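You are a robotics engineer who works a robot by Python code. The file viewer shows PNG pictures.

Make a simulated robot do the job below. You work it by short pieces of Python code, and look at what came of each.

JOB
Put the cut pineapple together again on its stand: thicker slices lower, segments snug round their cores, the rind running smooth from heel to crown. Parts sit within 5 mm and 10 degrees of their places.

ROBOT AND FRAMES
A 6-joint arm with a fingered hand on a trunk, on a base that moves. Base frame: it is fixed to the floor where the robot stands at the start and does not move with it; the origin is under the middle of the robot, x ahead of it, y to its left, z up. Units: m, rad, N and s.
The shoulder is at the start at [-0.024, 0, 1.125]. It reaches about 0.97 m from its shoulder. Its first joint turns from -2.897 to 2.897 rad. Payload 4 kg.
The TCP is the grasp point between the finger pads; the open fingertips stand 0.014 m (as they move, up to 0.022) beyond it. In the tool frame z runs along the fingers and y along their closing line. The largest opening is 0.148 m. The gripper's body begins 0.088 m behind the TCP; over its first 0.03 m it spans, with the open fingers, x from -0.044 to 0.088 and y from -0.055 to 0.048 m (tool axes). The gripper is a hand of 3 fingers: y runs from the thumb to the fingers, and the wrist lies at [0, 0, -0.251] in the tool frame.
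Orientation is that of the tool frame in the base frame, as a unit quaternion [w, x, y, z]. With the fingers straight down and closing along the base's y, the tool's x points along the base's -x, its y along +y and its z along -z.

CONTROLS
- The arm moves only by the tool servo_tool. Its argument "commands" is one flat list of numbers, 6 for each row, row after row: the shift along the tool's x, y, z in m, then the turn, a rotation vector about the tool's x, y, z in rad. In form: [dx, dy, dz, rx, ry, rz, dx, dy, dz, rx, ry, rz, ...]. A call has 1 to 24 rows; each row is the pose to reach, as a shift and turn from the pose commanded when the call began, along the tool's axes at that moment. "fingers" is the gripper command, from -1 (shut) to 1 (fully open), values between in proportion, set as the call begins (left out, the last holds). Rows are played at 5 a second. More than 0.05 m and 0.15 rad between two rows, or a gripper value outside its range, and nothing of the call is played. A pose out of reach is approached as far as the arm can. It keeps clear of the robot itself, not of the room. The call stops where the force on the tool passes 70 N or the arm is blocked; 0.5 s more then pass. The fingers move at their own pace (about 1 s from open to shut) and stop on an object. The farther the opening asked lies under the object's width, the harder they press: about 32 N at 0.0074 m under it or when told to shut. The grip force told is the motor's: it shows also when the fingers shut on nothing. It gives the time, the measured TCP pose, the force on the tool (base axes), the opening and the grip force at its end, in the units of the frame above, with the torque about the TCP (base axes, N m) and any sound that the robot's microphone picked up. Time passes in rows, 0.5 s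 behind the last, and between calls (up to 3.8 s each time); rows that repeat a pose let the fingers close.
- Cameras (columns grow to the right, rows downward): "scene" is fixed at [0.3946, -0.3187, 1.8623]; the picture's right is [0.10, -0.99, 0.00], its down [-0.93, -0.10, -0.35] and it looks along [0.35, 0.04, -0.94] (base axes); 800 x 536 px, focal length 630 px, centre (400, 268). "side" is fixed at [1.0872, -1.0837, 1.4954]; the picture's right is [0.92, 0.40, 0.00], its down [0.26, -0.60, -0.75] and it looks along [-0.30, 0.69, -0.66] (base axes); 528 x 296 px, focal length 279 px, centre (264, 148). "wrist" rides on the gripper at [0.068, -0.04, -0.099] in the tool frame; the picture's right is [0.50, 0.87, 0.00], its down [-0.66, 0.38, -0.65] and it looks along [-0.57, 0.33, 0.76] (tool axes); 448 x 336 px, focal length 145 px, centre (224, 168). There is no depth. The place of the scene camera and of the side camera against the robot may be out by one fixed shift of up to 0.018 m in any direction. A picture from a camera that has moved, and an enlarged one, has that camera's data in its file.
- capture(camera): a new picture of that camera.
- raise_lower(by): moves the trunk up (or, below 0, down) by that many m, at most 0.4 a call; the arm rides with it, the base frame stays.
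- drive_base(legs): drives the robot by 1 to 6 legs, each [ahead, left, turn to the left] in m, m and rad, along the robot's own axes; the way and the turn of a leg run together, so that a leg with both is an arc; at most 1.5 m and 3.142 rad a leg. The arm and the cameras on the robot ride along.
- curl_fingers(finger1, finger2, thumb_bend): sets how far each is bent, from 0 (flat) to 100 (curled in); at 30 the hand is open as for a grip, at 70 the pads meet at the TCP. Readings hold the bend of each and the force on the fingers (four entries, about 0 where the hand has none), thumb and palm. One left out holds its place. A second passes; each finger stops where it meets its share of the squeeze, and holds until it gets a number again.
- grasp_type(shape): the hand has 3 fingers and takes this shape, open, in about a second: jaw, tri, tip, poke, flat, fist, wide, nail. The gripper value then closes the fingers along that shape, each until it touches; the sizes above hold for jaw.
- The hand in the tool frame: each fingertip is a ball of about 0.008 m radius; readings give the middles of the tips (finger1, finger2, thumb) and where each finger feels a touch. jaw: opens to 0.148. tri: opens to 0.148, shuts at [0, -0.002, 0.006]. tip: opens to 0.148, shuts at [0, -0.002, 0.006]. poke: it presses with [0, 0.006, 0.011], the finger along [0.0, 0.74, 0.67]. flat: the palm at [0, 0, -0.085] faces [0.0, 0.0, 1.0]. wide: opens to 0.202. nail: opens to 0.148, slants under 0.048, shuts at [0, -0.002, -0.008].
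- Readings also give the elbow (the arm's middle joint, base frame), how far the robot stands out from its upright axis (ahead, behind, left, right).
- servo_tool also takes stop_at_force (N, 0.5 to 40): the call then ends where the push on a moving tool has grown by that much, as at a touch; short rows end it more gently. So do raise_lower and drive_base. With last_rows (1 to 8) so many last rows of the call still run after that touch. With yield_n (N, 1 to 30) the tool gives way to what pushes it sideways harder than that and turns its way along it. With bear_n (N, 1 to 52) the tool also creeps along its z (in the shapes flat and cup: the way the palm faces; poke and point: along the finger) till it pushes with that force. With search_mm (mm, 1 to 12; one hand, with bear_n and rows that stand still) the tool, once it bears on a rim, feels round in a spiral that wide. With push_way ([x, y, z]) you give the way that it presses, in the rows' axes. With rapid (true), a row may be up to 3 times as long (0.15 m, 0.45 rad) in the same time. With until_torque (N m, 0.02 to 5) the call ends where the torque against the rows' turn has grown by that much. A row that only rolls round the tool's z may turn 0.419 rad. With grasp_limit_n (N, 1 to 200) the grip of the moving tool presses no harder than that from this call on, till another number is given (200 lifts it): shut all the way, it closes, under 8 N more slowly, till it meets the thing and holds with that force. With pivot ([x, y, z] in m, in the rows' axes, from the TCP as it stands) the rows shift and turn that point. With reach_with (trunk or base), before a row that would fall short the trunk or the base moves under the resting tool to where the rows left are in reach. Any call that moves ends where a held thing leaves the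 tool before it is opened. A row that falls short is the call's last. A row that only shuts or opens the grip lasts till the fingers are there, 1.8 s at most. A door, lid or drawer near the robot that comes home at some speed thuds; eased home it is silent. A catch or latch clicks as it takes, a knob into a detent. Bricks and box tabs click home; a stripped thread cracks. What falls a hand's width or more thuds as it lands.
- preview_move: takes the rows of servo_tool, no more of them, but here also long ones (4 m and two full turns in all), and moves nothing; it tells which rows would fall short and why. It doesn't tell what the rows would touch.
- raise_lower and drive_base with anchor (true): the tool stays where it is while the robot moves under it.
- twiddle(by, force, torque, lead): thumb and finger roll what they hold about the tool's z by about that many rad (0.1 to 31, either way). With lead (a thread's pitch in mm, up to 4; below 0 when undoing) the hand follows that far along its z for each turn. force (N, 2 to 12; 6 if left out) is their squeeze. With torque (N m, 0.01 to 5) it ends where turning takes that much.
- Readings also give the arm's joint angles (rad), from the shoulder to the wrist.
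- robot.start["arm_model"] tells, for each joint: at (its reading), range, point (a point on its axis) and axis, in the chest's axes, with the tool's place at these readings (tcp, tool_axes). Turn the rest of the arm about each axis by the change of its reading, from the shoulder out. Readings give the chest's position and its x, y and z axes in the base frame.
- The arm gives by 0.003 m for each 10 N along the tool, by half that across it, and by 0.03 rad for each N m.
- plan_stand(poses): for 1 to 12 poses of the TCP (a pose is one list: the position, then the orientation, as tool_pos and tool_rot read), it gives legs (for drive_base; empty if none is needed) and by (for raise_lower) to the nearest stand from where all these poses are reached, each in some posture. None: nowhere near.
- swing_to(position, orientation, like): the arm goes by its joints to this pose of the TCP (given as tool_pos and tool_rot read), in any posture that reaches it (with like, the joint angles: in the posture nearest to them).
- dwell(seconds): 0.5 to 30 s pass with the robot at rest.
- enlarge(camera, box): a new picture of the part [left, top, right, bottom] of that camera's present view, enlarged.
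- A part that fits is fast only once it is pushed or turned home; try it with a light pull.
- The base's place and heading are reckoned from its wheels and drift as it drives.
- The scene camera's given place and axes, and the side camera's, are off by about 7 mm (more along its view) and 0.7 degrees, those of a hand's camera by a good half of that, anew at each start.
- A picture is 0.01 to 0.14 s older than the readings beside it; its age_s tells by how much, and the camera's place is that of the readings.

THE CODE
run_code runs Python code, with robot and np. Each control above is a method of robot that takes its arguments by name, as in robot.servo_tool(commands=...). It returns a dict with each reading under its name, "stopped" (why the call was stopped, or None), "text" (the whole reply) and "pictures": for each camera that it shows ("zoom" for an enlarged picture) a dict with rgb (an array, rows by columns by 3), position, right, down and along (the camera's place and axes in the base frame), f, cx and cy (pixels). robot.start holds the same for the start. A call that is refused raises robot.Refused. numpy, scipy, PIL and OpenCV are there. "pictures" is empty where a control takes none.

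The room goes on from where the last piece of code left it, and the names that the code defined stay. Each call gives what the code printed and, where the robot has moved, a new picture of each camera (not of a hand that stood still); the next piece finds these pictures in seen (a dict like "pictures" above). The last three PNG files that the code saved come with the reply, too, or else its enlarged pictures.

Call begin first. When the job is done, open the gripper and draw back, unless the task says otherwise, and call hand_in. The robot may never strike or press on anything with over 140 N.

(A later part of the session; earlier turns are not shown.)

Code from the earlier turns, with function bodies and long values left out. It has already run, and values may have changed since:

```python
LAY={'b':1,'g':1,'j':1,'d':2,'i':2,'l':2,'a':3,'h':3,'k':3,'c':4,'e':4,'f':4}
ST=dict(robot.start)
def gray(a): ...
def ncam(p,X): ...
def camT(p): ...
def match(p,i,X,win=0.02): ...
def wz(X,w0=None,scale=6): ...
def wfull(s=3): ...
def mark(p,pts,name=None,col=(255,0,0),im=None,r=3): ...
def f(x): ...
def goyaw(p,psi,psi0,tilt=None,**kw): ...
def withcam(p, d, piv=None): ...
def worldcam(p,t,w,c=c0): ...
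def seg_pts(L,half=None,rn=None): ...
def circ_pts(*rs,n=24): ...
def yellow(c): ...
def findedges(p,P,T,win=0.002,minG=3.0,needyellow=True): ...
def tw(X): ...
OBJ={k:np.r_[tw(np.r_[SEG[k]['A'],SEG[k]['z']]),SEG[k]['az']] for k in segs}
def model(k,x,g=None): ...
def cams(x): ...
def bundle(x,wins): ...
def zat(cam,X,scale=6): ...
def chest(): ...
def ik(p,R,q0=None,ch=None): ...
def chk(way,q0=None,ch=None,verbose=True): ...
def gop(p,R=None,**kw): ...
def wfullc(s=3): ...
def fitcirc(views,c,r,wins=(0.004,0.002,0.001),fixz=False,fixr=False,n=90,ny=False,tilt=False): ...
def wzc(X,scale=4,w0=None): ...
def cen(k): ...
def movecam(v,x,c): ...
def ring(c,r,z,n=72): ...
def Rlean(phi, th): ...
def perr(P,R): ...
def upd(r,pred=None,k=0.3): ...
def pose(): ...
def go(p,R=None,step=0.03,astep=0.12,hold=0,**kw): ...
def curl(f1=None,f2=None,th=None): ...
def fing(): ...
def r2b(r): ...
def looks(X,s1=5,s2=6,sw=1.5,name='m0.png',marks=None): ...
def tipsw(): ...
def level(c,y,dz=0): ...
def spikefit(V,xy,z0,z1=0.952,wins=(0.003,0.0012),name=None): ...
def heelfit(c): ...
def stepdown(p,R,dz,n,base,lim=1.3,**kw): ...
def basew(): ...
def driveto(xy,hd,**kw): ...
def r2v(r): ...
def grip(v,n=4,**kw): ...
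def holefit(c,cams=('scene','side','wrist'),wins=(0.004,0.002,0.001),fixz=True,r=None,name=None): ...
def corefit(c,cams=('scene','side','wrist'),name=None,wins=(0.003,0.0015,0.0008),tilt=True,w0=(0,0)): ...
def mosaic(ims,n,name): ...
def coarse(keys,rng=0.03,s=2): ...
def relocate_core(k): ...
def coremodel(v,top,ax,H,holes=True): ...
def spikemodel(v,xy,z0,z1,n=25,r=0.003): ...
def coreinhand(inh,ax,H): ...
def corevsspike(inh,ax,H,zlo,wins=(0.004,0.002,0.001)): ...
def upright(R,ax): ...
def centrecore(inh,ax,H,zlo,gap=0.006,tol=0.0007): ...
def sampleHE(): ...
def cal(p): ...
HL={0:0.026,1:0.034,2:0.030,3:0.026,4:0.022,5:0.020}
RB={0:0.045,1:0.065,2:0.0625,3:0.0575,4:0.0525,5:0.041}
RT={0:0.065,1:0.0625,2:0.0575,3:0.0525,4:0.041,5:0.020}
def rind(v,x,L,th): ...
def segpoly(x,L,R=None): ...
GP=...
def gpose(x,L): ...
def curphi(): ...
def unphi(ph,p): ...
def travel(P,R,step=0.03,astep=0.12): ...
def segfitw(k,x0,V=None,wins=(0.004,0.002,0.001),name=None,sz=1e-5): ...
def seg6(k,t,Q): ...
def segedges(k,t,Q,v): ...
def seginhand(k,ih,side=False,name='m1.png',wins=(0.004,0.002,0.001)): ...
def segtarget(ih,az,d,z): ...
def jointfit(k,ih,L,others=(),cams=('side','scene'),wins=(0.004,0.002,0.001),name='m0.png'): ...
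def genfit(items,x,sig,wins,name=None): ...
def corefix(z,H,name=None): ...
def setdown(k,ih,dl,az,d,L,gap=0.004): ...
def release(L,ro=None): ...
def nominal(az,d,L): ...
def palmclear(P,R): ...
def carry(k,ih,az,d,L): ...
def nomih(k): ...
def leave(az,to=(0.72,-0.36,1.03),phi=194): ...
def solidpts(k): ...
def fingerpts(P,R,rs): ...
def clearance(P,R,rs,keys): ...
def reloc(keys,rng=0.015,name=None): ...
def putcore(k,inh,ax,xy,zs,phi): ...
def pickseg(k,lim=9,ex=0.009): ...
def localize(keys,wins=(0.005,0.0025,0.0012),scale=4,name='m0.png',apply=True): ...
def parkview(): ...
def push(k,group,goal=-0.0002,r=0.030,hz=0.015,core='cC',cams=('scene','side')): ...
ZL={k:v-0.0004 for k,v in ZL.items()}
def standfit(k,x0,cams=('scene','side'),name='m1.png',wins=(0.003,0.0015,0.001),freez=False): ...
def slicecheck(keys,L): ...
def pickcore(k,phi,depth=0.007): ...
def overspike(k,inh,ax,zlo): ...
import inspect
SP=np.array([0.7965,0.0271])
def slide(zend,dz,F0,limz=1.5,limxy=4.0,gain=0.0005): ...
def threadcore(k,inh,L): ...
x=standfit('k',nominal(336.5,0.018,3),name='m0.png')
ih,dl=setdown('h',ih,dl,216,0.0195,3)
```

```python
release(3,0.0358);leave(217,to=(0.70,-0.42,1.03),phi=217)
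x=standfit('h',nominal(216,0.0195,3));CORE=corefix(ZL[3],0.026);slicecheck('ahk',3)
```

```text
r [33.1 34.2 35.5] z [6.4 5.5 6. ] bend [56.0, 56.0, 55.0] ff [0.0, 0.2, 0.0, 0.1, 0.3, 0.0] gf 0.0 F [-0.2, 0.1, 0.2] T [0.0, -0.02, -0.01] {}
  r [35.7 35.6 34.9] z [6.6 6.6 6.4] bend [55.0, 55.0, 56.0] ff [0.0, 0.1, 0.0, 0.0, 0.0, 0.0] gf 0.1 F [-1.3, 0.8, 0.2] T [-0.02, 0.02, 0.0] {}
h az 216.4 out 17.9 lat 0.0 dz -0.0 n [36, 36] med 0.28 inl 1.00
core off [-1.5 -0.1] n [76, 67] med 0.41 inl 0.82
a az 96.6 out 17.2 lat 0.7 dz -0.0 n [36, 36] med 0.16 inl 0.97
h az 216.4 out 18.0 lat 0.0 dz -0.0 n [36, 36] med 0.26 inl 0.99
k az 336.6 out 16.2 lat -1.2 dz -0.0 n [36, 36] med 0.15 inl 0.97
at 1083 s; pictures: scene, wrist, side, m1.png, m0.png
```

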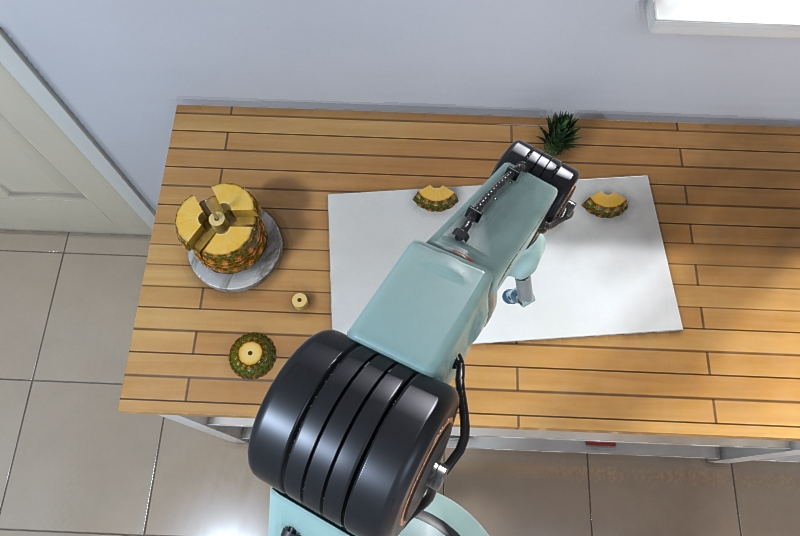

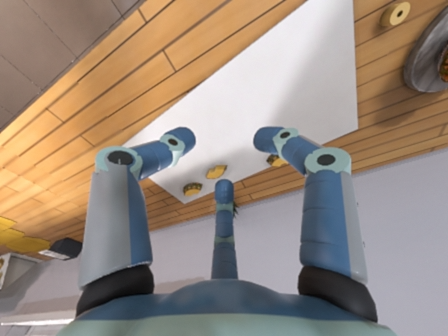

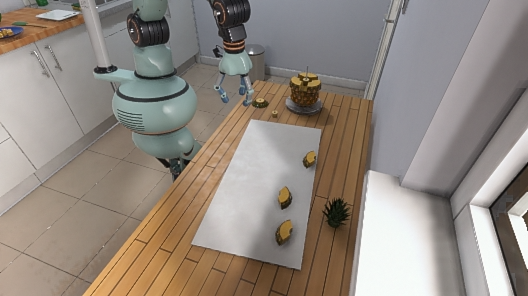

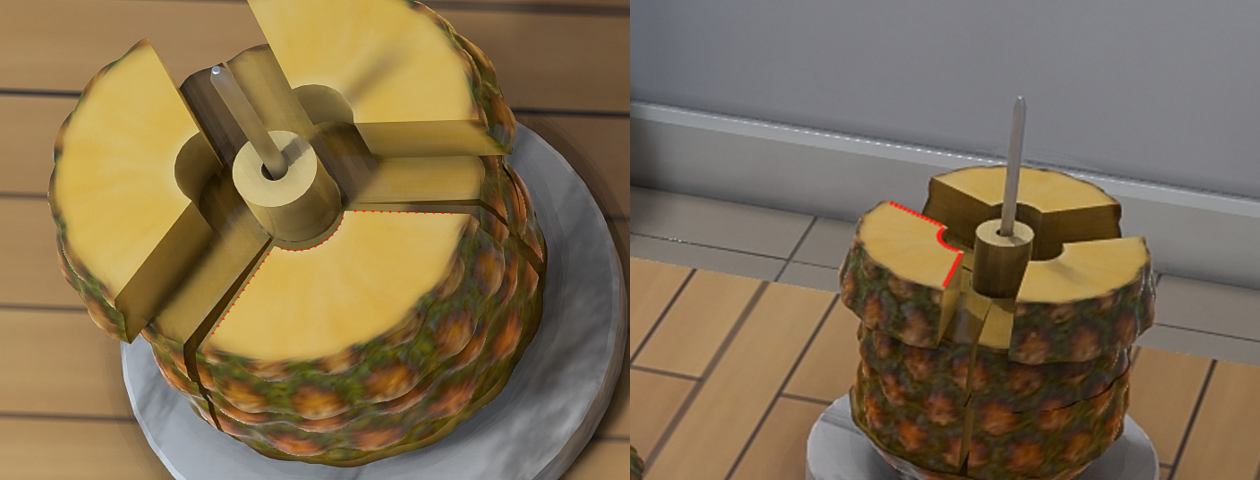

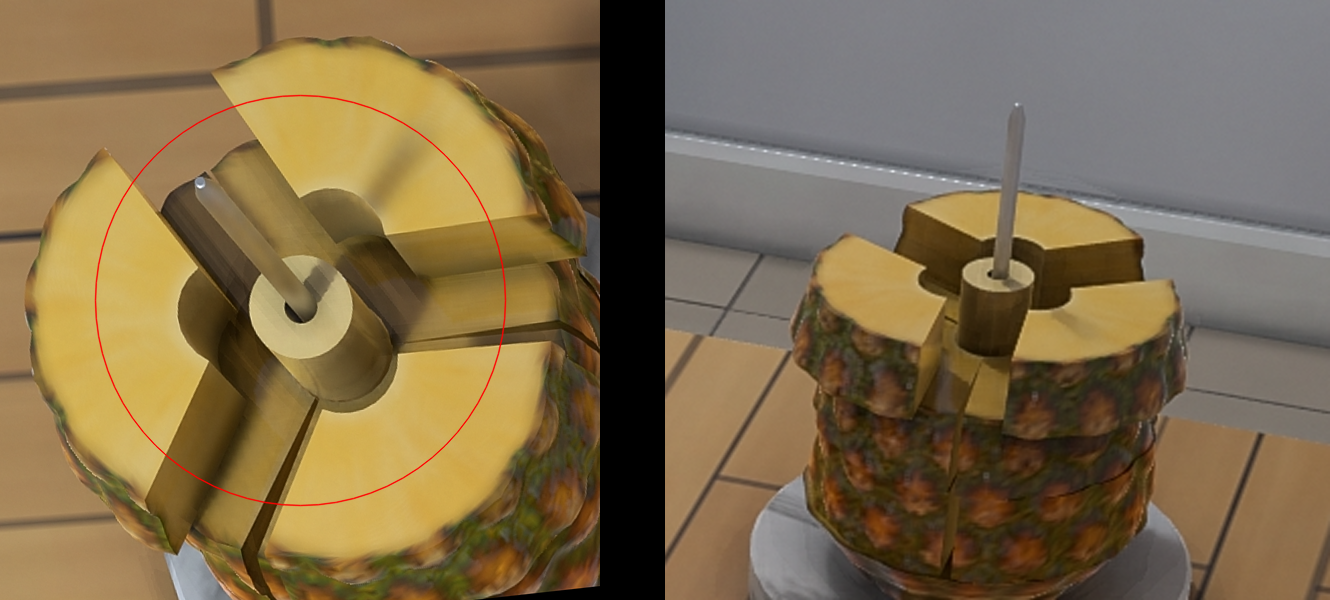

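```python
src=inspect.getsource(localize).replace("def localize(keys,wins=(0.005,0.0025,0.0012),scale=4,name='m0.png',apply=True):","def localize(keys,wins=(0.005,0.0025,0.0012),scale=4,name='m0.png',apply=True,rw=300):").replace("[30,30,2e4,300]","[30,30,2e4,rw]")
exec(src)
def push(k,group,goal=0.0,r=0.030,hz=0.015,core='cC',cams=('scene','side')):
    L=LAY[k];x=OBJ[k].copy();R,u=Rlean(x[3],0)
    sl=np.arctan2(RB[L]-RT[L],HL[L]);Rc=RB[L]+(RT[L]-RB[L])*hz/HL[L]+0.0095/np.cos(sl);rho=np.sqrt(Rc**2-(0.866*r)**2)+0.5*r
    zb=ZL[L]-HL[L]+hz+0.006;A=np.r_[x[:2],0]
    p,_=pose()
    if p[2]<1.0:go(np.r_[p[:2],1.02],step=0.03)
    travel(A+(rho+0.004)*u+[0,0,1.02],R);grip(r2v(r),2)
    gop(A+(rho-0.006)*u+[0,0,ZL[L]+0.055],R,step=0.02)
    OBJ[core][:3]=CORE;localize(list(group)+[core],wins=(0.004,0.002,0.001),scale=3,name='m2.png',rw=1e5)
    go(A+(rho+0.005)*u+[0,0,ZL[L]+0.03],R,step=0.01);go(A+(rho+0.005)*u+[0,0,zb],R,step=0.005,stop_at_force=3);assert not ST['stopped']
    x=standfit(k,x,cams,name=None)
    tgt=SP+goal*u[:2]
    P=np.r_[x[:2],zb]+rho*u;D=np.r_[tgt-x[:2],0];n=np.linalg.norm(D)
    go(P+0.001*u,R,step=0.002)
    if n>0.006:P=P+D*0.55;xp=x+np.r_[D*0.5,0]
    else:xp=x.copy()
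    for it in range(8):
        r_=go(P,R,step=0.0015,hold=3,stop_at_force=4);print('  F',r_.get('mean force'),r_['finger forces'])
        x=standfit(k,xp,cams,name='m1.png')
        D=np.r_[tgt-x[:2],0];rem=-D@u
        if rem<0.0005 or r_['stopped'] or (rem<0.002 and r_.get('mean force',[0,0,0])@u>2.0):break
        lat=D+rem*u;nl=np.linalg.norm(lat)
        if nl>0.35*rem:lat*=0.35*rem/nl
        f=0.75
        D=(-rem*u+lat)*f;P=P+D;xp=x+np.r_[D,0]
    go(pose()[0]+0.012*u,R,step=0.004);go(pose()[0]+0.005*u+[0,0,0.05],R,step=0.02)
push('h','ahk',core='cD')
```

```text
r [30.5 30.4 30.3] z [6.3 6.  6.1] bend [58.0, 58.0, 58.0] ff [0.0, 0.0, 0.0, 0.0, 0.0, 0.0] gf 0.1 F [-0.8, 1.2, 0.0] T [0.04, -0.01, -0.01] {}
loc [-0.0005 -0.0006 -0.      0.    ] {'a': 10, 'h': 20, 'k': 32, 'cD': 13} med 0.13 inl 0.96
h az 215.9 out 16.9 lat 0.4 dz -0.0 n [27] med 0.08 inl 1.00
  F [-0.41, 0.01, 0.16] [0.1, 0.1, 0.0, 0.0, 0.1, 0.1]
h az 217.5 out 7.4 lat -0.7 dz 0.0 n [22] med 0.11 inl 1.00
  F [-0.32, 0.03, 0.03] [0.1, 0.0, 0.0, 0.0, 0.0, 0.0]
h az 216.4 out 0.6 lat 0.6 dz -0.0 n [12] med 0.09 inl 1.00
  F [0.23, -0.03, -0.32] [0.1, 0.2, 0.1, 0.1, 0.1, 0.1]
h az 216.0 out 0.2 lat 1.8 dz -0.0 n [13] med 0.07 inl 1.00
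at 1099 s; pictures: scene, wrist, side, m2.png, m1.png
```

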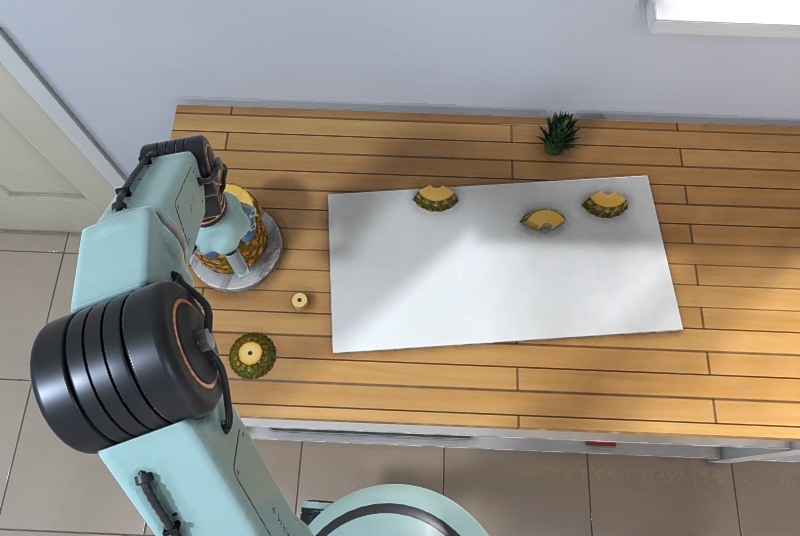

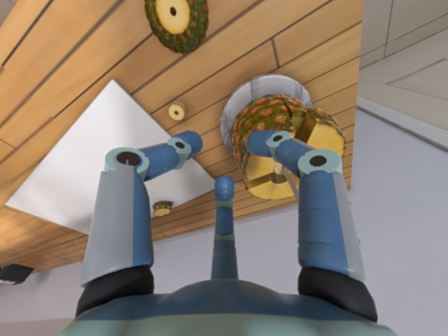

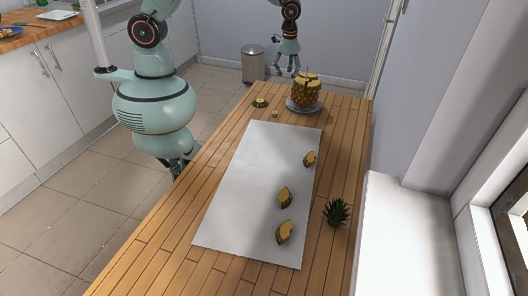

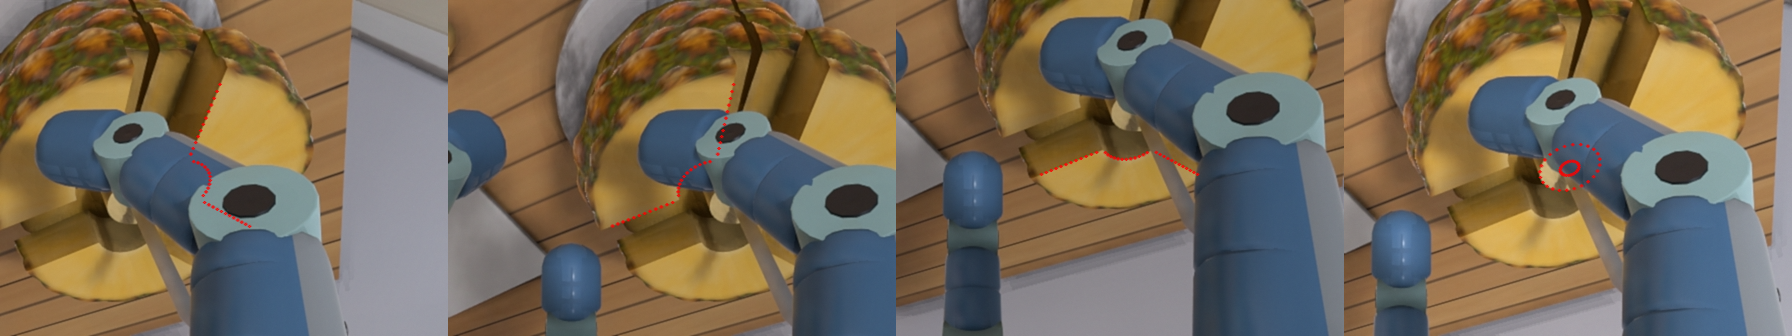

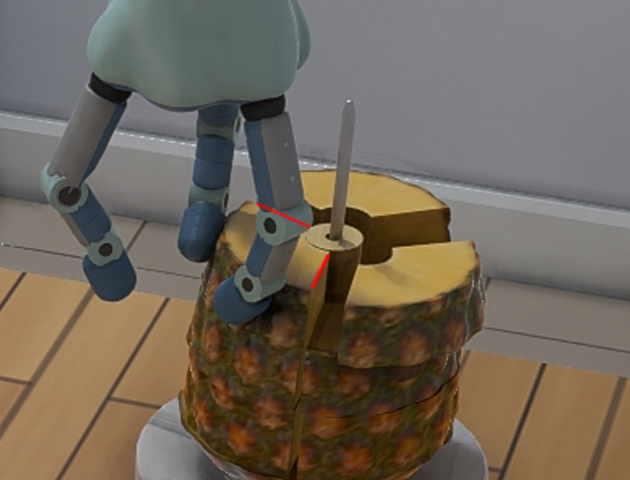

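```python
push('k','ahk',core='cD')
```

```text
r [30.5 30.4 30.3] z [6.3 6.  6.1] bend [58.0, 58.0, 58.0] ff [0.0, 0.0, 0.1, 0.0, 0.1, 0.1] gf 0.1 F [0.5, -0.2, 0.5] T [0.02, -0.02, -0.02] {}
loc [-0.0006  0.0011  0.     -0.    ] {'a': 32, 'h': 2, 'k': 19, 'cD': 18} med 0.21 inl 0.96
k az 336.3 out 16.6 lat -0.4 dz 0.0 n [23] med 0.06 inl 1.00
  F [0.32, 0.08, -0.04] [0.1, 0.1, 0.2, 0.1, 0.0, 0.0]
k az 335.1 out 11.6 lat 0.7 dz -0.0 n [24] med 0.02 inl 1.00
  F [0.24, -0.23, -0.15] [0.3, 0.1, 0.0, 0.1, 0.1, 0.1]
k az 335.2 out 2.4 lat 1.1 dz 0.0 n [24] med 0.07 inl 1.00
  F [0.4, -0.03, 0.24] [0.0, 0.1, 0.0, 0.1, 0.0, 0.0]
k az 337.5 out -0.3 lat -2.0 dz -0.0 n [24] med 0.26 inl 1.00
at 1118 s; pictures: scene, wrist, side, m2.png, m1.png
```

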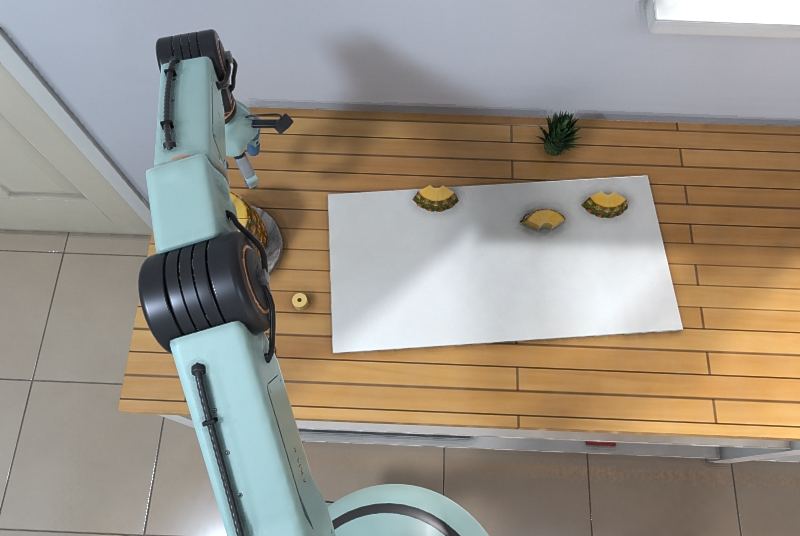

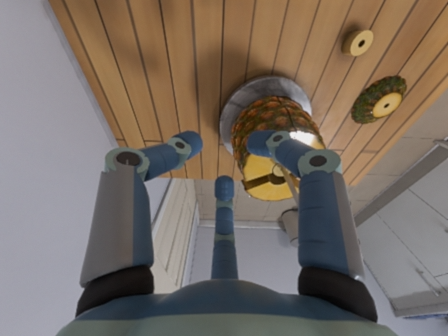

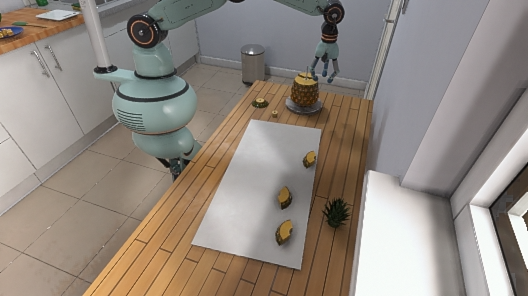

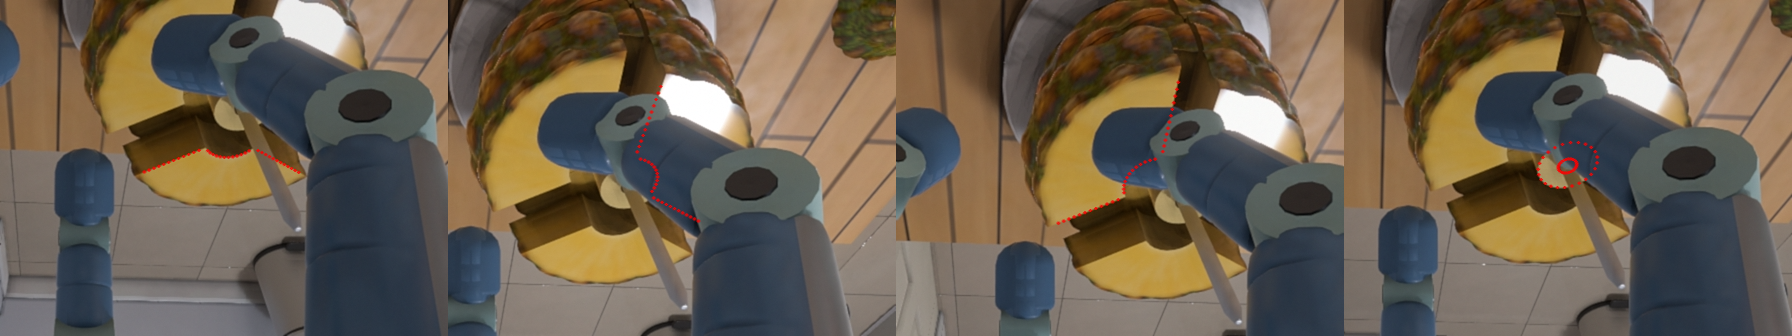

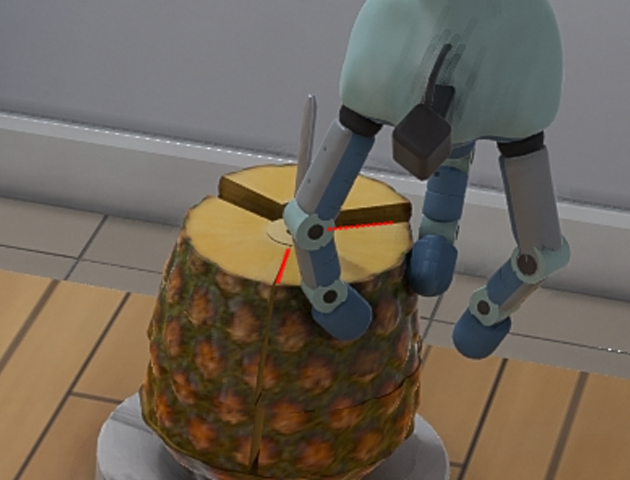

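```python
push('a','ahk',core='cD')
parkview();slicecheck('ahk',3)
```

```text
r [30.5 30.4 30.3] z [6.3 6.  6.1] bend [58.0, 58.0, 58.0] ff [0.0, 0.1, 0.1, 0.1, 0.1, 0.0] gf 0.0 F [1.0, -0.4, 1.1] T [-0.01, -0.01, -0.02] {}
loc [ 0.0007  0.0013 -0.     -0.    ] {'a': 19, 'h': 20, 'k': 2, 'cD': 21} med 0.29 inl 0.89
a az 96.6 out 17.2 lat 0.6 dz -0.0 n [36, 34] med 0.23 inl 0.91
  F [-0.04, 0.34, 0.17] [0.1, 0.2, 0.0, 0.0, 0.1, 0.1]
a az 97.2 out 7.6 lat -1.0 dz -0.0 n [36, 36] med 0.21 inl 0.89
  F [0.0, 0.42, 0.27] [0.1, 0.2, 0.0, 0.0, 0.0, 0.0]
a az 96.7 out 2.1 lat 0.3 dz -0.0 n [22, 24] med 0.20 inl 0.93
  F [0.16, 0.61, 0.09] [0.1, 0.1, 0.0, 0.0, 0.0, 0.0]
a az 96.8 out 0.8 lat 0.6 dz -0.0 n [20, 24] med 0.22 inl 0.73
  F [-0.04, 0.33, -0.28] [0.1, 0.1, 0.0, 0.0, 0.1, 0.1]
a az 96.9 out 0.1 lat 0.8 dz -0.0 n [22, 24] med 0.31 inl 0.76
a az 96.7 out -0.1 lat 0.7 dz 0.0 n [20, 24] med 0.31 inl 0.93
h az 217.1 out 0.4 lat 0.5 dz 0.0 n [24, 24] med 0.21 inl 1.00
k az 335.2 out -0.6 lat -0.2 dz -0.0 n [22, 24] med 0.46 inl 0.96
at 1146 s; pictures: scene, wrist, side, m2.png, m1.png, m0.png
```

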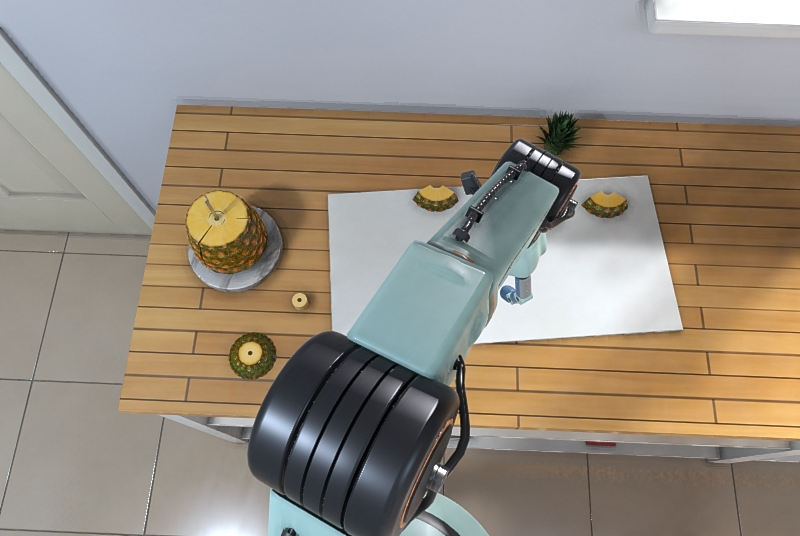

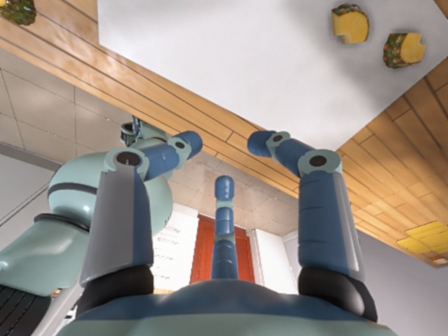

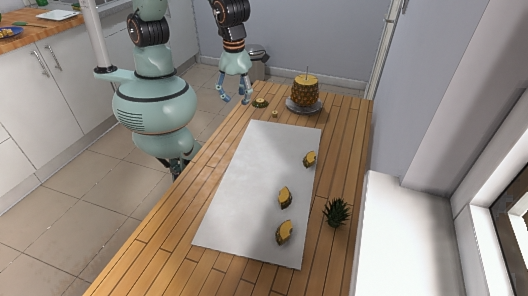

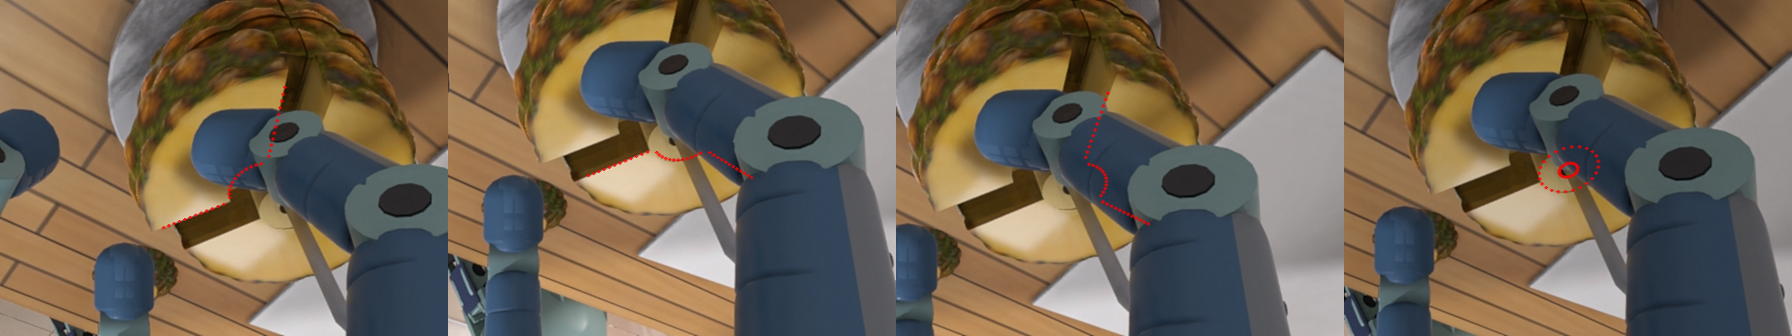

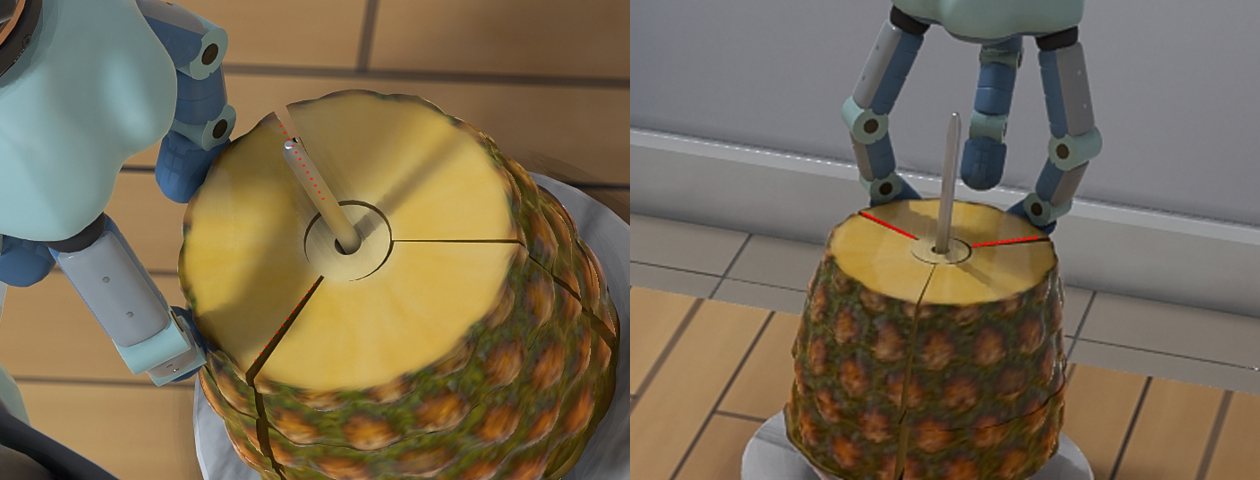

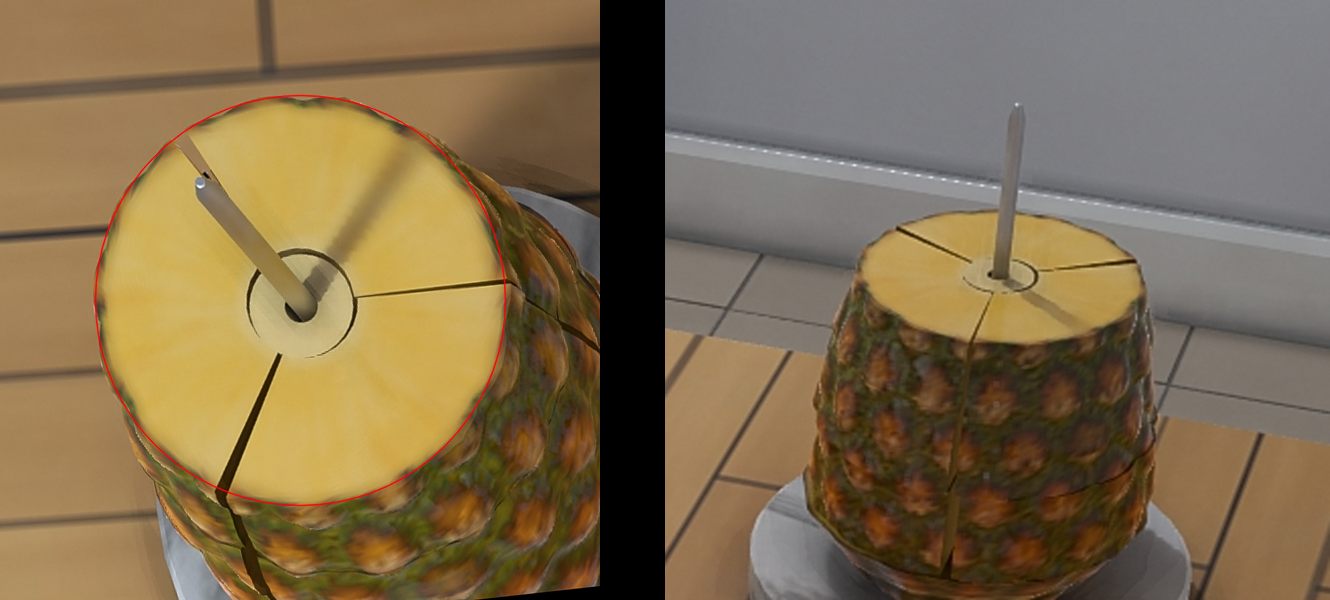

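```python
travel([0.68,-0.2,1.0],Rlean(225,0)[0])
inh,ax=pickcore('cA',225,0.007)
```

```text
r [27.7 27.  27.9] z [6.2 6.7 5.4] bend [59.0, 59.0, 59.0] ff [0.1, 0.0, 0.0, 0.0, 0.0, 0.0] gf 0.0 F [-0.2, -0.1, -0.6] T [-0.02, 0.02, -0.01] {}
hole [ 0.7033 -0.1084  0.7827] [36] 0.18
diff [-0.0002  0.0009  0.    ]
hole [ 0.7031 -0.1088  0.7827] [36] 0.09
  r [23.1 22.4 24.2] z [6.2 7.2 6.6] bend [62.0, 62.0, 62.0] ff [0.0, 0.0, 0.0, 0.1, 0.0, 0.0] gf 0.0 F [-0.4, -1.0, -0.5] T [-0.01, -0.01, -0.01] {}
  r [17.8 17.8 18.1] z [5.2 5.4 5.7] bend [65.0, 65.0, 64.0] ff [4.4, 4.7, 0.1, 0.1, 4.7, 0.0] gf 5.8 F [0.1, -0.4, -0.3] T [0.02, -0.01, -0.05] {'touch': [[0.0104, 0.006, 0.005], [-0.0108, 0.0065, 0.0049], [0.0003, -0.0127, 0.0046]]}
inhand [-0.0009  0.0005 -0.0007] [ 0.0124  0.0031 -0.9999] n [66] med 0.23 inl 0.88
at 1161 s; pictures: scene, wrist, side, m1.png
```

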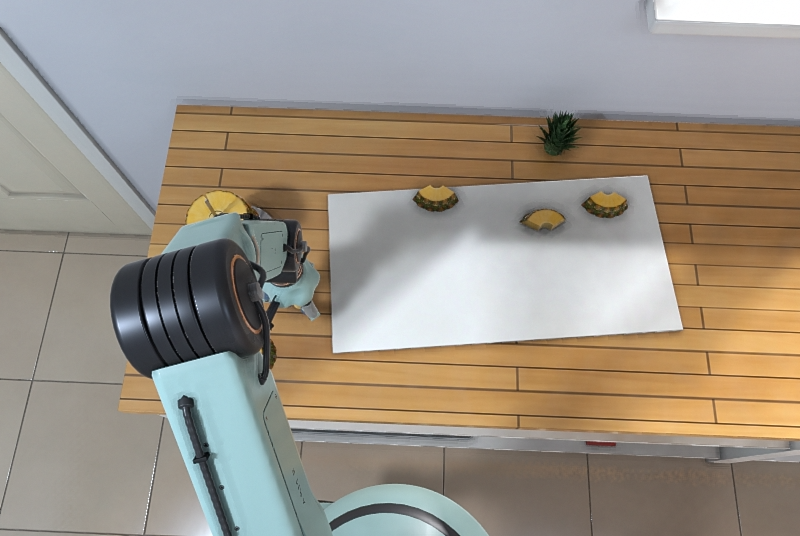

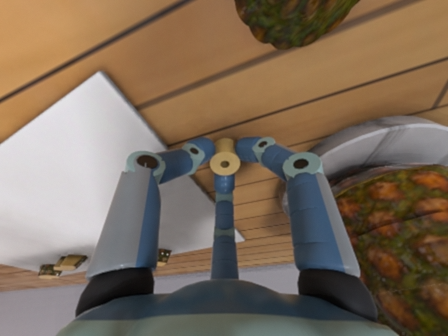

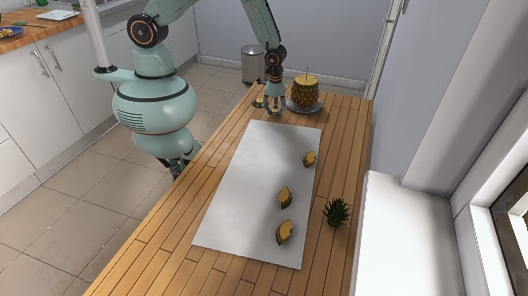

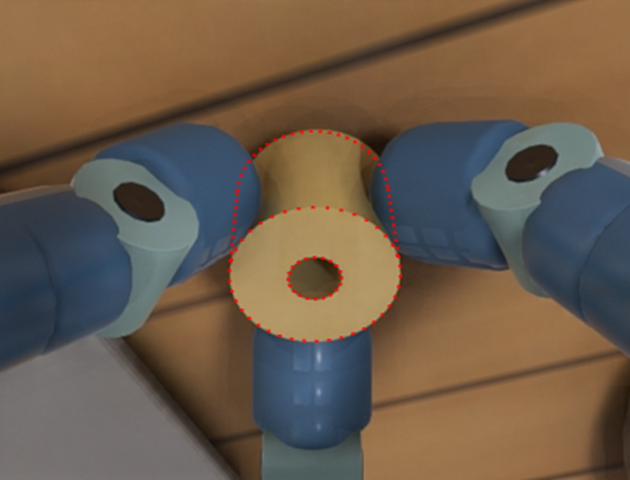

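```python
inh,ax,d,bot=overspike('cA',inh,ax,0.902)
```

```text
spike [0.7965 0.0272 0.003 ] [50, 50] med 0.15
inhand [-0.0005  0.0003 -0.0011] [ 0.005  -0.0098 -0.9999] n [67] med 0.47 inl 0.97
delta [ 0.0013 -0.0006  0.0002  0.    ] n [37, 50, 50] med 0.15 inl 0.94 bottom off mm [1.4 1.6] z 0.9804 axis [ 0.0001 -0.0143  0.9999]
inhand [-0.0006  0.0003 -0.0013] [ 0.0115  0.003  -0.9999] n [67] med 0.46 inl 0.97
delta [ 0.0013 -0.0013  0.0009  0.0001] n [35, 50, 50] med 0.18 inl 0.96 bottom off mm [ 0.3 -1.5] z 0.9666 axis [0.0027 0.0153 0.9999]
inhand [-0.0007  0.0004 -0.001 ] [ 0.0088 -0.0038 -1.    ] n [67] med 0.49 inl 0.97
delta [ 0.0016 -0.0005  0.0012  0.0001] n [35, 50, 50] med 0.16 inl 0.96 bottom off mm [0.5 0.4] z 0.9664 axis [ 0.0007 -0.0047  1.    ]
at 1172 s; pictures: scene, wrist, side, m1.png, m0.png
```

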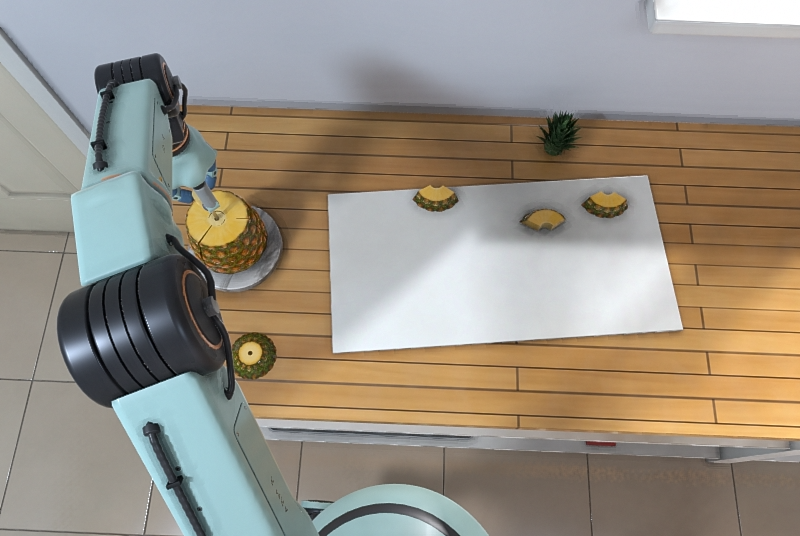

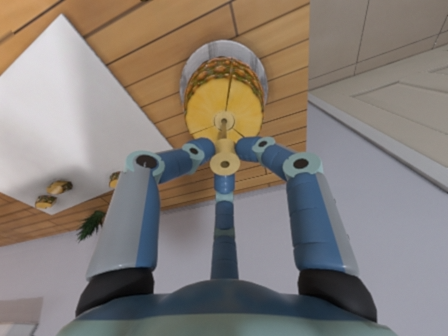

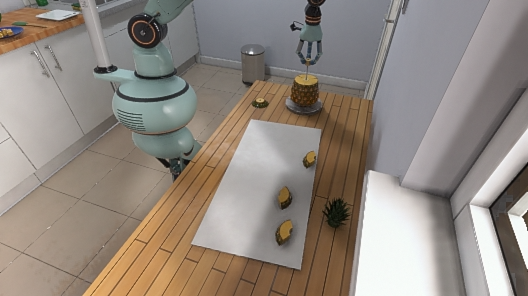

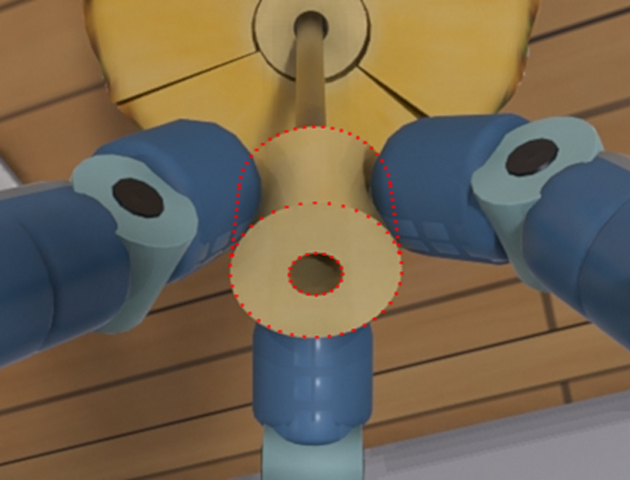

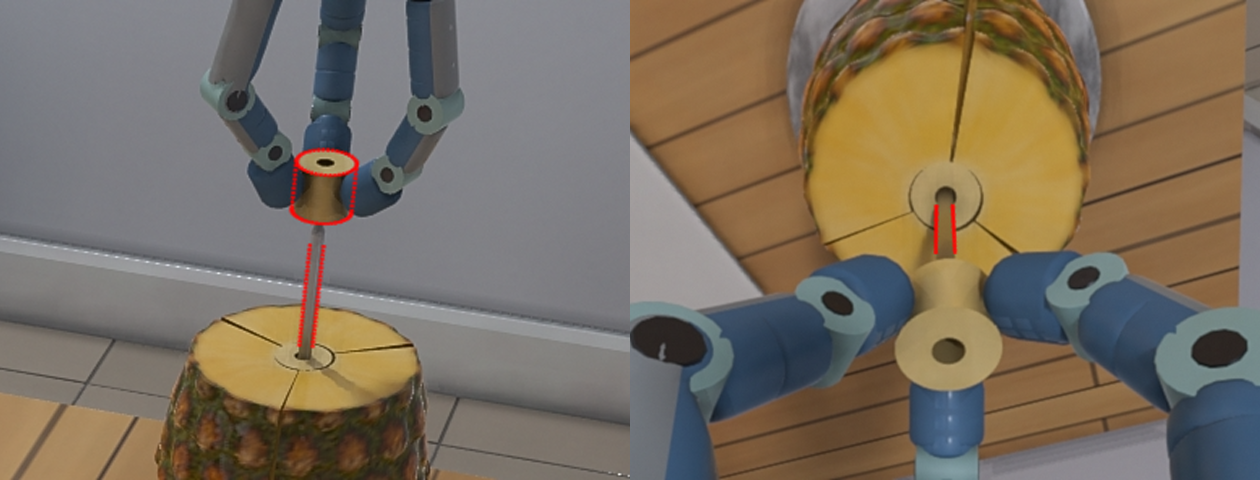

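```python
res=threadcore('cA',inh,4);print(res)
if res=='touch' and abs(pose()[0][2]-(ZL[4]+inh[2]))<0.003:
    grip(r2v(0.027),5);p,R=pose();go(np.r_[p[:2],1.02],R,step=0.015)
    parkview();CORE=corefix(ZL[4],0.022,'m1.png');OBJ['cA'][:3]=CORE
```

```text
z 0.9821 dF [ 0.1 -0.3  0.1] [4.2, 4.8] 5.5
z 0.9781 dF [ 0.2  0.3 -0.2] [4.2, 4.8] 5.5
z 0.9741 dF [-0.   0.2 -0.3] [4.3, 4.2] 4.8
z 0.9701 dF [ 0.5 -0.5 -0.2] [4.4, 5.5] 5.2
z 0.9612 dF [ 1.7 -2.2  1. ] [3.8, 5.8] 4.9
z 0.9522 dF [ 0.2 -0.1  0. ] [4.4, 4.5] 4.9
z 0.9432 dF [ 1.  -0.4  0.2] [3.8, 4.8] 4.8
z 0.9342 dF [ 0.6  0.4 -0.1] [4.1, 5.1] 5.1
z 0.9252 dF [-0.4  0.2  0.3] [3.8, 5.1] 5.2
z 0.9216 dF [ 0.  -0.1  0.2] [3.8, 4.9] 5.2
z 0.9207 dF [-0.1  0.   0.1] [4.0, 4.5] 5.1
z 0.9197 dF [0.4 0.2 0.2] [4.0, 5.1] 5.2
z 0.9187 dF [-0.1  0.1 -0. ] [4.1, 5.1] 5.2
z 0.9177 dF [0.1 0.4 0.2] [4.2, 4.9] 5.1
z 0.9167 dF [ 0.3 -0.2  1.2] [4.3, 4.7] 5.5
bottom gap -0.001262389809851161
touch
  r [27.6 26.6 26.9] z [5.6 5.6 6.2] bend [60.0, 60.0, 59.0] ff [0.1, 0.1, 0.1, 0.1, 0.0, 0.1] gf 0.0 F [0.4, 0.4, -0.5] T [0.02, 0.01, -0.03] {}
core off [ 0.2 -0.9] n [82, 77] med 0.38 inl 0.88
at 1198 s; pictures: scene, wrist, side, m1.png
```

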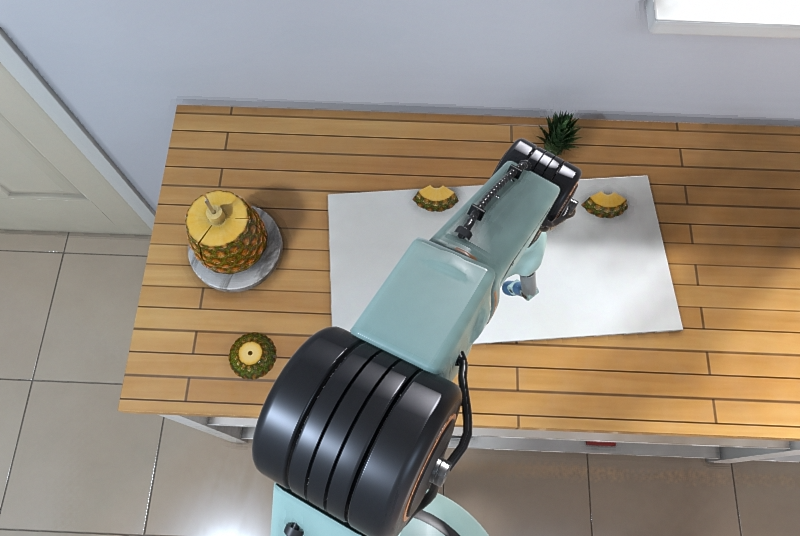

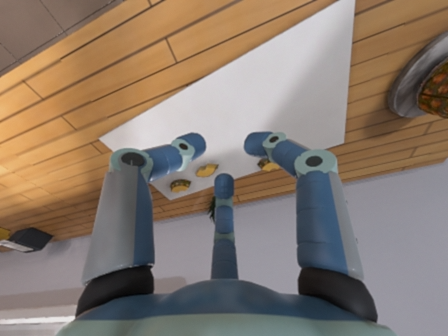

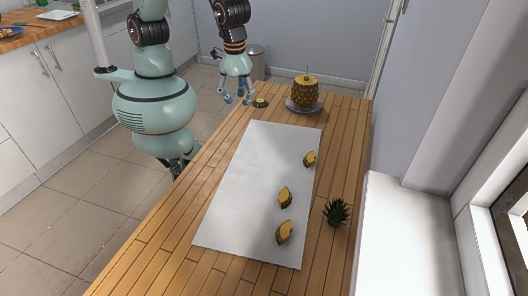

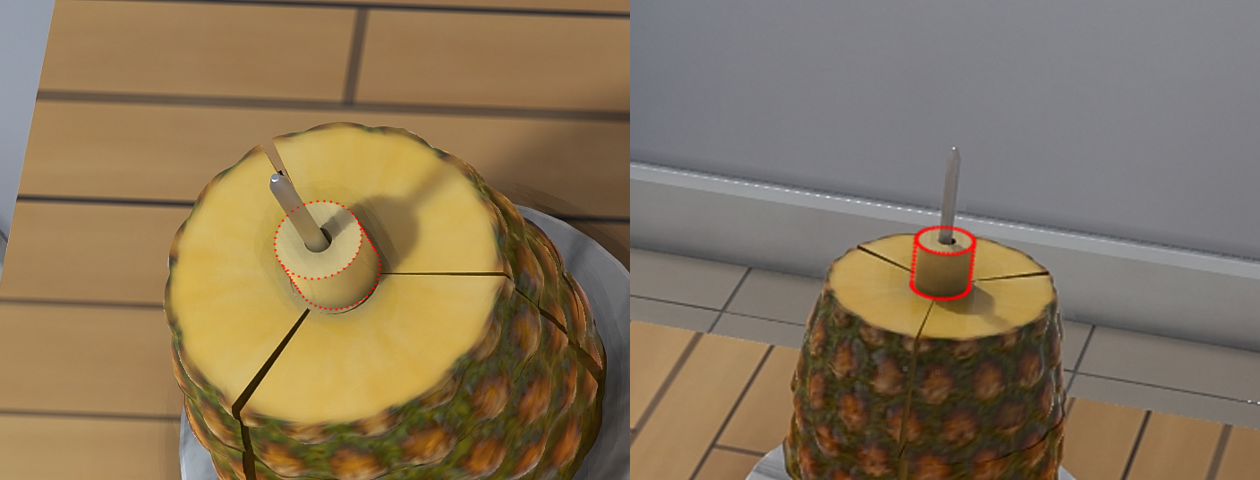

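```python
RB[4]=0.0515;GP[4]=dict(a=0.022,lean=-14,dep=0.0065,r=0.0285)
for k in 'ecf':
    P,R=gpose(OBJ[k],4);print(k,OBJ[k],P)
    for r_ in(0.0285,0.0355):
        F=fingerpts(P,R,[r_]*3);print('  ',r_,[round((f[0,2]-(OBJ[k][2]-0.022))*1000,1) for f in F],clearance(P,R,[r_]*3,[k]))
```

```text
e [ 0.8864 -0.5395  0.7898  9.4509] [ 0.9067 -0.5361  0.7891]
   0.0285 [np.float64(11.8), np.float64(11.8), np.float64(22.9)] [(-2.8, 'e'), (-2.8, 'e'), (-0.7, 'e')]
   0.0355 [np.float64(11.0), np.float64(11.0), np.float64(24.6)] [(3.3, 'e'), (3.3, 'e'), (6.1, 'e')]
c [   0.9618   -0.3291    0.7893 -175.6651] [ 0.9413 -0.3307  0.7887]
   0.0285 [np.float64(11.8), np.float64(11.8), np.float64(22.9)] [(-2.8, 'c'), (-2.8, 'c'), (-0.7, 'c')]
   0.0355 [np.float64(11.0), np.float64(11.0), np.float64(24.6)] [(3.3, 'c'), (3.3, 'c'), (6.1, 'c')]
f [   0.9836   -0.6497    0.7903 -177.7056] [ 0.9631 -0.6505  0.7896]
   0.0285 [np.float64(11.8), np.float64(11.8), np.float64(22.9)] [(-2.8, 'f'), (-2.8, 'f'), (-0.7, 'f')]
   0.0355 [np.float64(11.0), np.float64(11.0), np.float64(24.6)] [(3.3, 'f'), (3.3, 'f'), (6.1, 'f')]
at 1198 s; pictures: none, as the robot has not moved
```

```python
def overseg(k,ex=0.007):
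    L=LAY[k];g=GP[L];x=OBJ[k].copy();P,R=gpose(x,L)
    if pose()[0][2]<0.87:go(np.r_[pose()[0][:2],0.88])
    travel(np.r_[P[:2],0.88],R)
    grip(r2v(g['r']+ex),4)
    gop(P+[0,0,0.035],R,step=0.02)
    x=segfitw(k,x,wins=(0.006,0.003,0.0015,0.001));assert np.linalg.norm(x[:2]-OBJ[k][:2])<0.007
    P,R=gpose(x,L);go(P+[0,0,0.016],R,step=0.005,hold=1)
    x=segfitw(k,x);P,R=gpose(x,L)
    go(P+[0,0,0.002],R,step=0.003,stop_at_force=3);assert not ST['stopped']
    go(P,R,step=0.001,hold=4);fing();print(ST.get('mean force'))
    x=segfitw(k,x,name='m2.png');P2,R=gpose(x,L);print('err',perr(P2,R))
    return x
xe=overseg('e')
V=looks(pose()[0],5,6,1.5)
```

```text
r [34.1 35.2 36.1] z [5.4 5.7 5.7] bend [55.0, 55.0, 55.0] ff [0.0, 0.1, 0.0, 0.1, 0.1, 0.0] gf 0.0 F [0.5, 0.5, -0.8] T [0.01, 0.01, -0.01] {}
e [ 0.8871 -0.54    0.7898  9.4716] moved [ 0.7 -0.5  0.   0. ] n [36] med 0.06 inl 1.00
e [ 0.8873 -0.5398  0.7898  9.4554] moved [ 0.2  0.2 -0.  -0. ] n [36] med 0.07 inl 1.00
  r [34.1 35.2 36.1] z [5.4 5.7 5.7] bend [55.0, 55.0, 55.0] ff [0.0, 0.0, 0.0, 0.1, 0.1, 0.1] gf 0.1 F [0.0, 0.0, 0.4] T [-0.02, -0.03, 0.03] {}
[-0.1, -0.23, 0.12]
e [ 0.887  -0.5397  0.7898  9.4503] moved [-0.3  0.1 -0.  -0. ] n [36] med 0.16 inl 0.97
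err (array([-0.3, -0.4,  0.1]), array([-0.07,  0.3 ,  0.25]))
at 1212 s; pictures: scene, wrist, side, m2.png, m0.png
```

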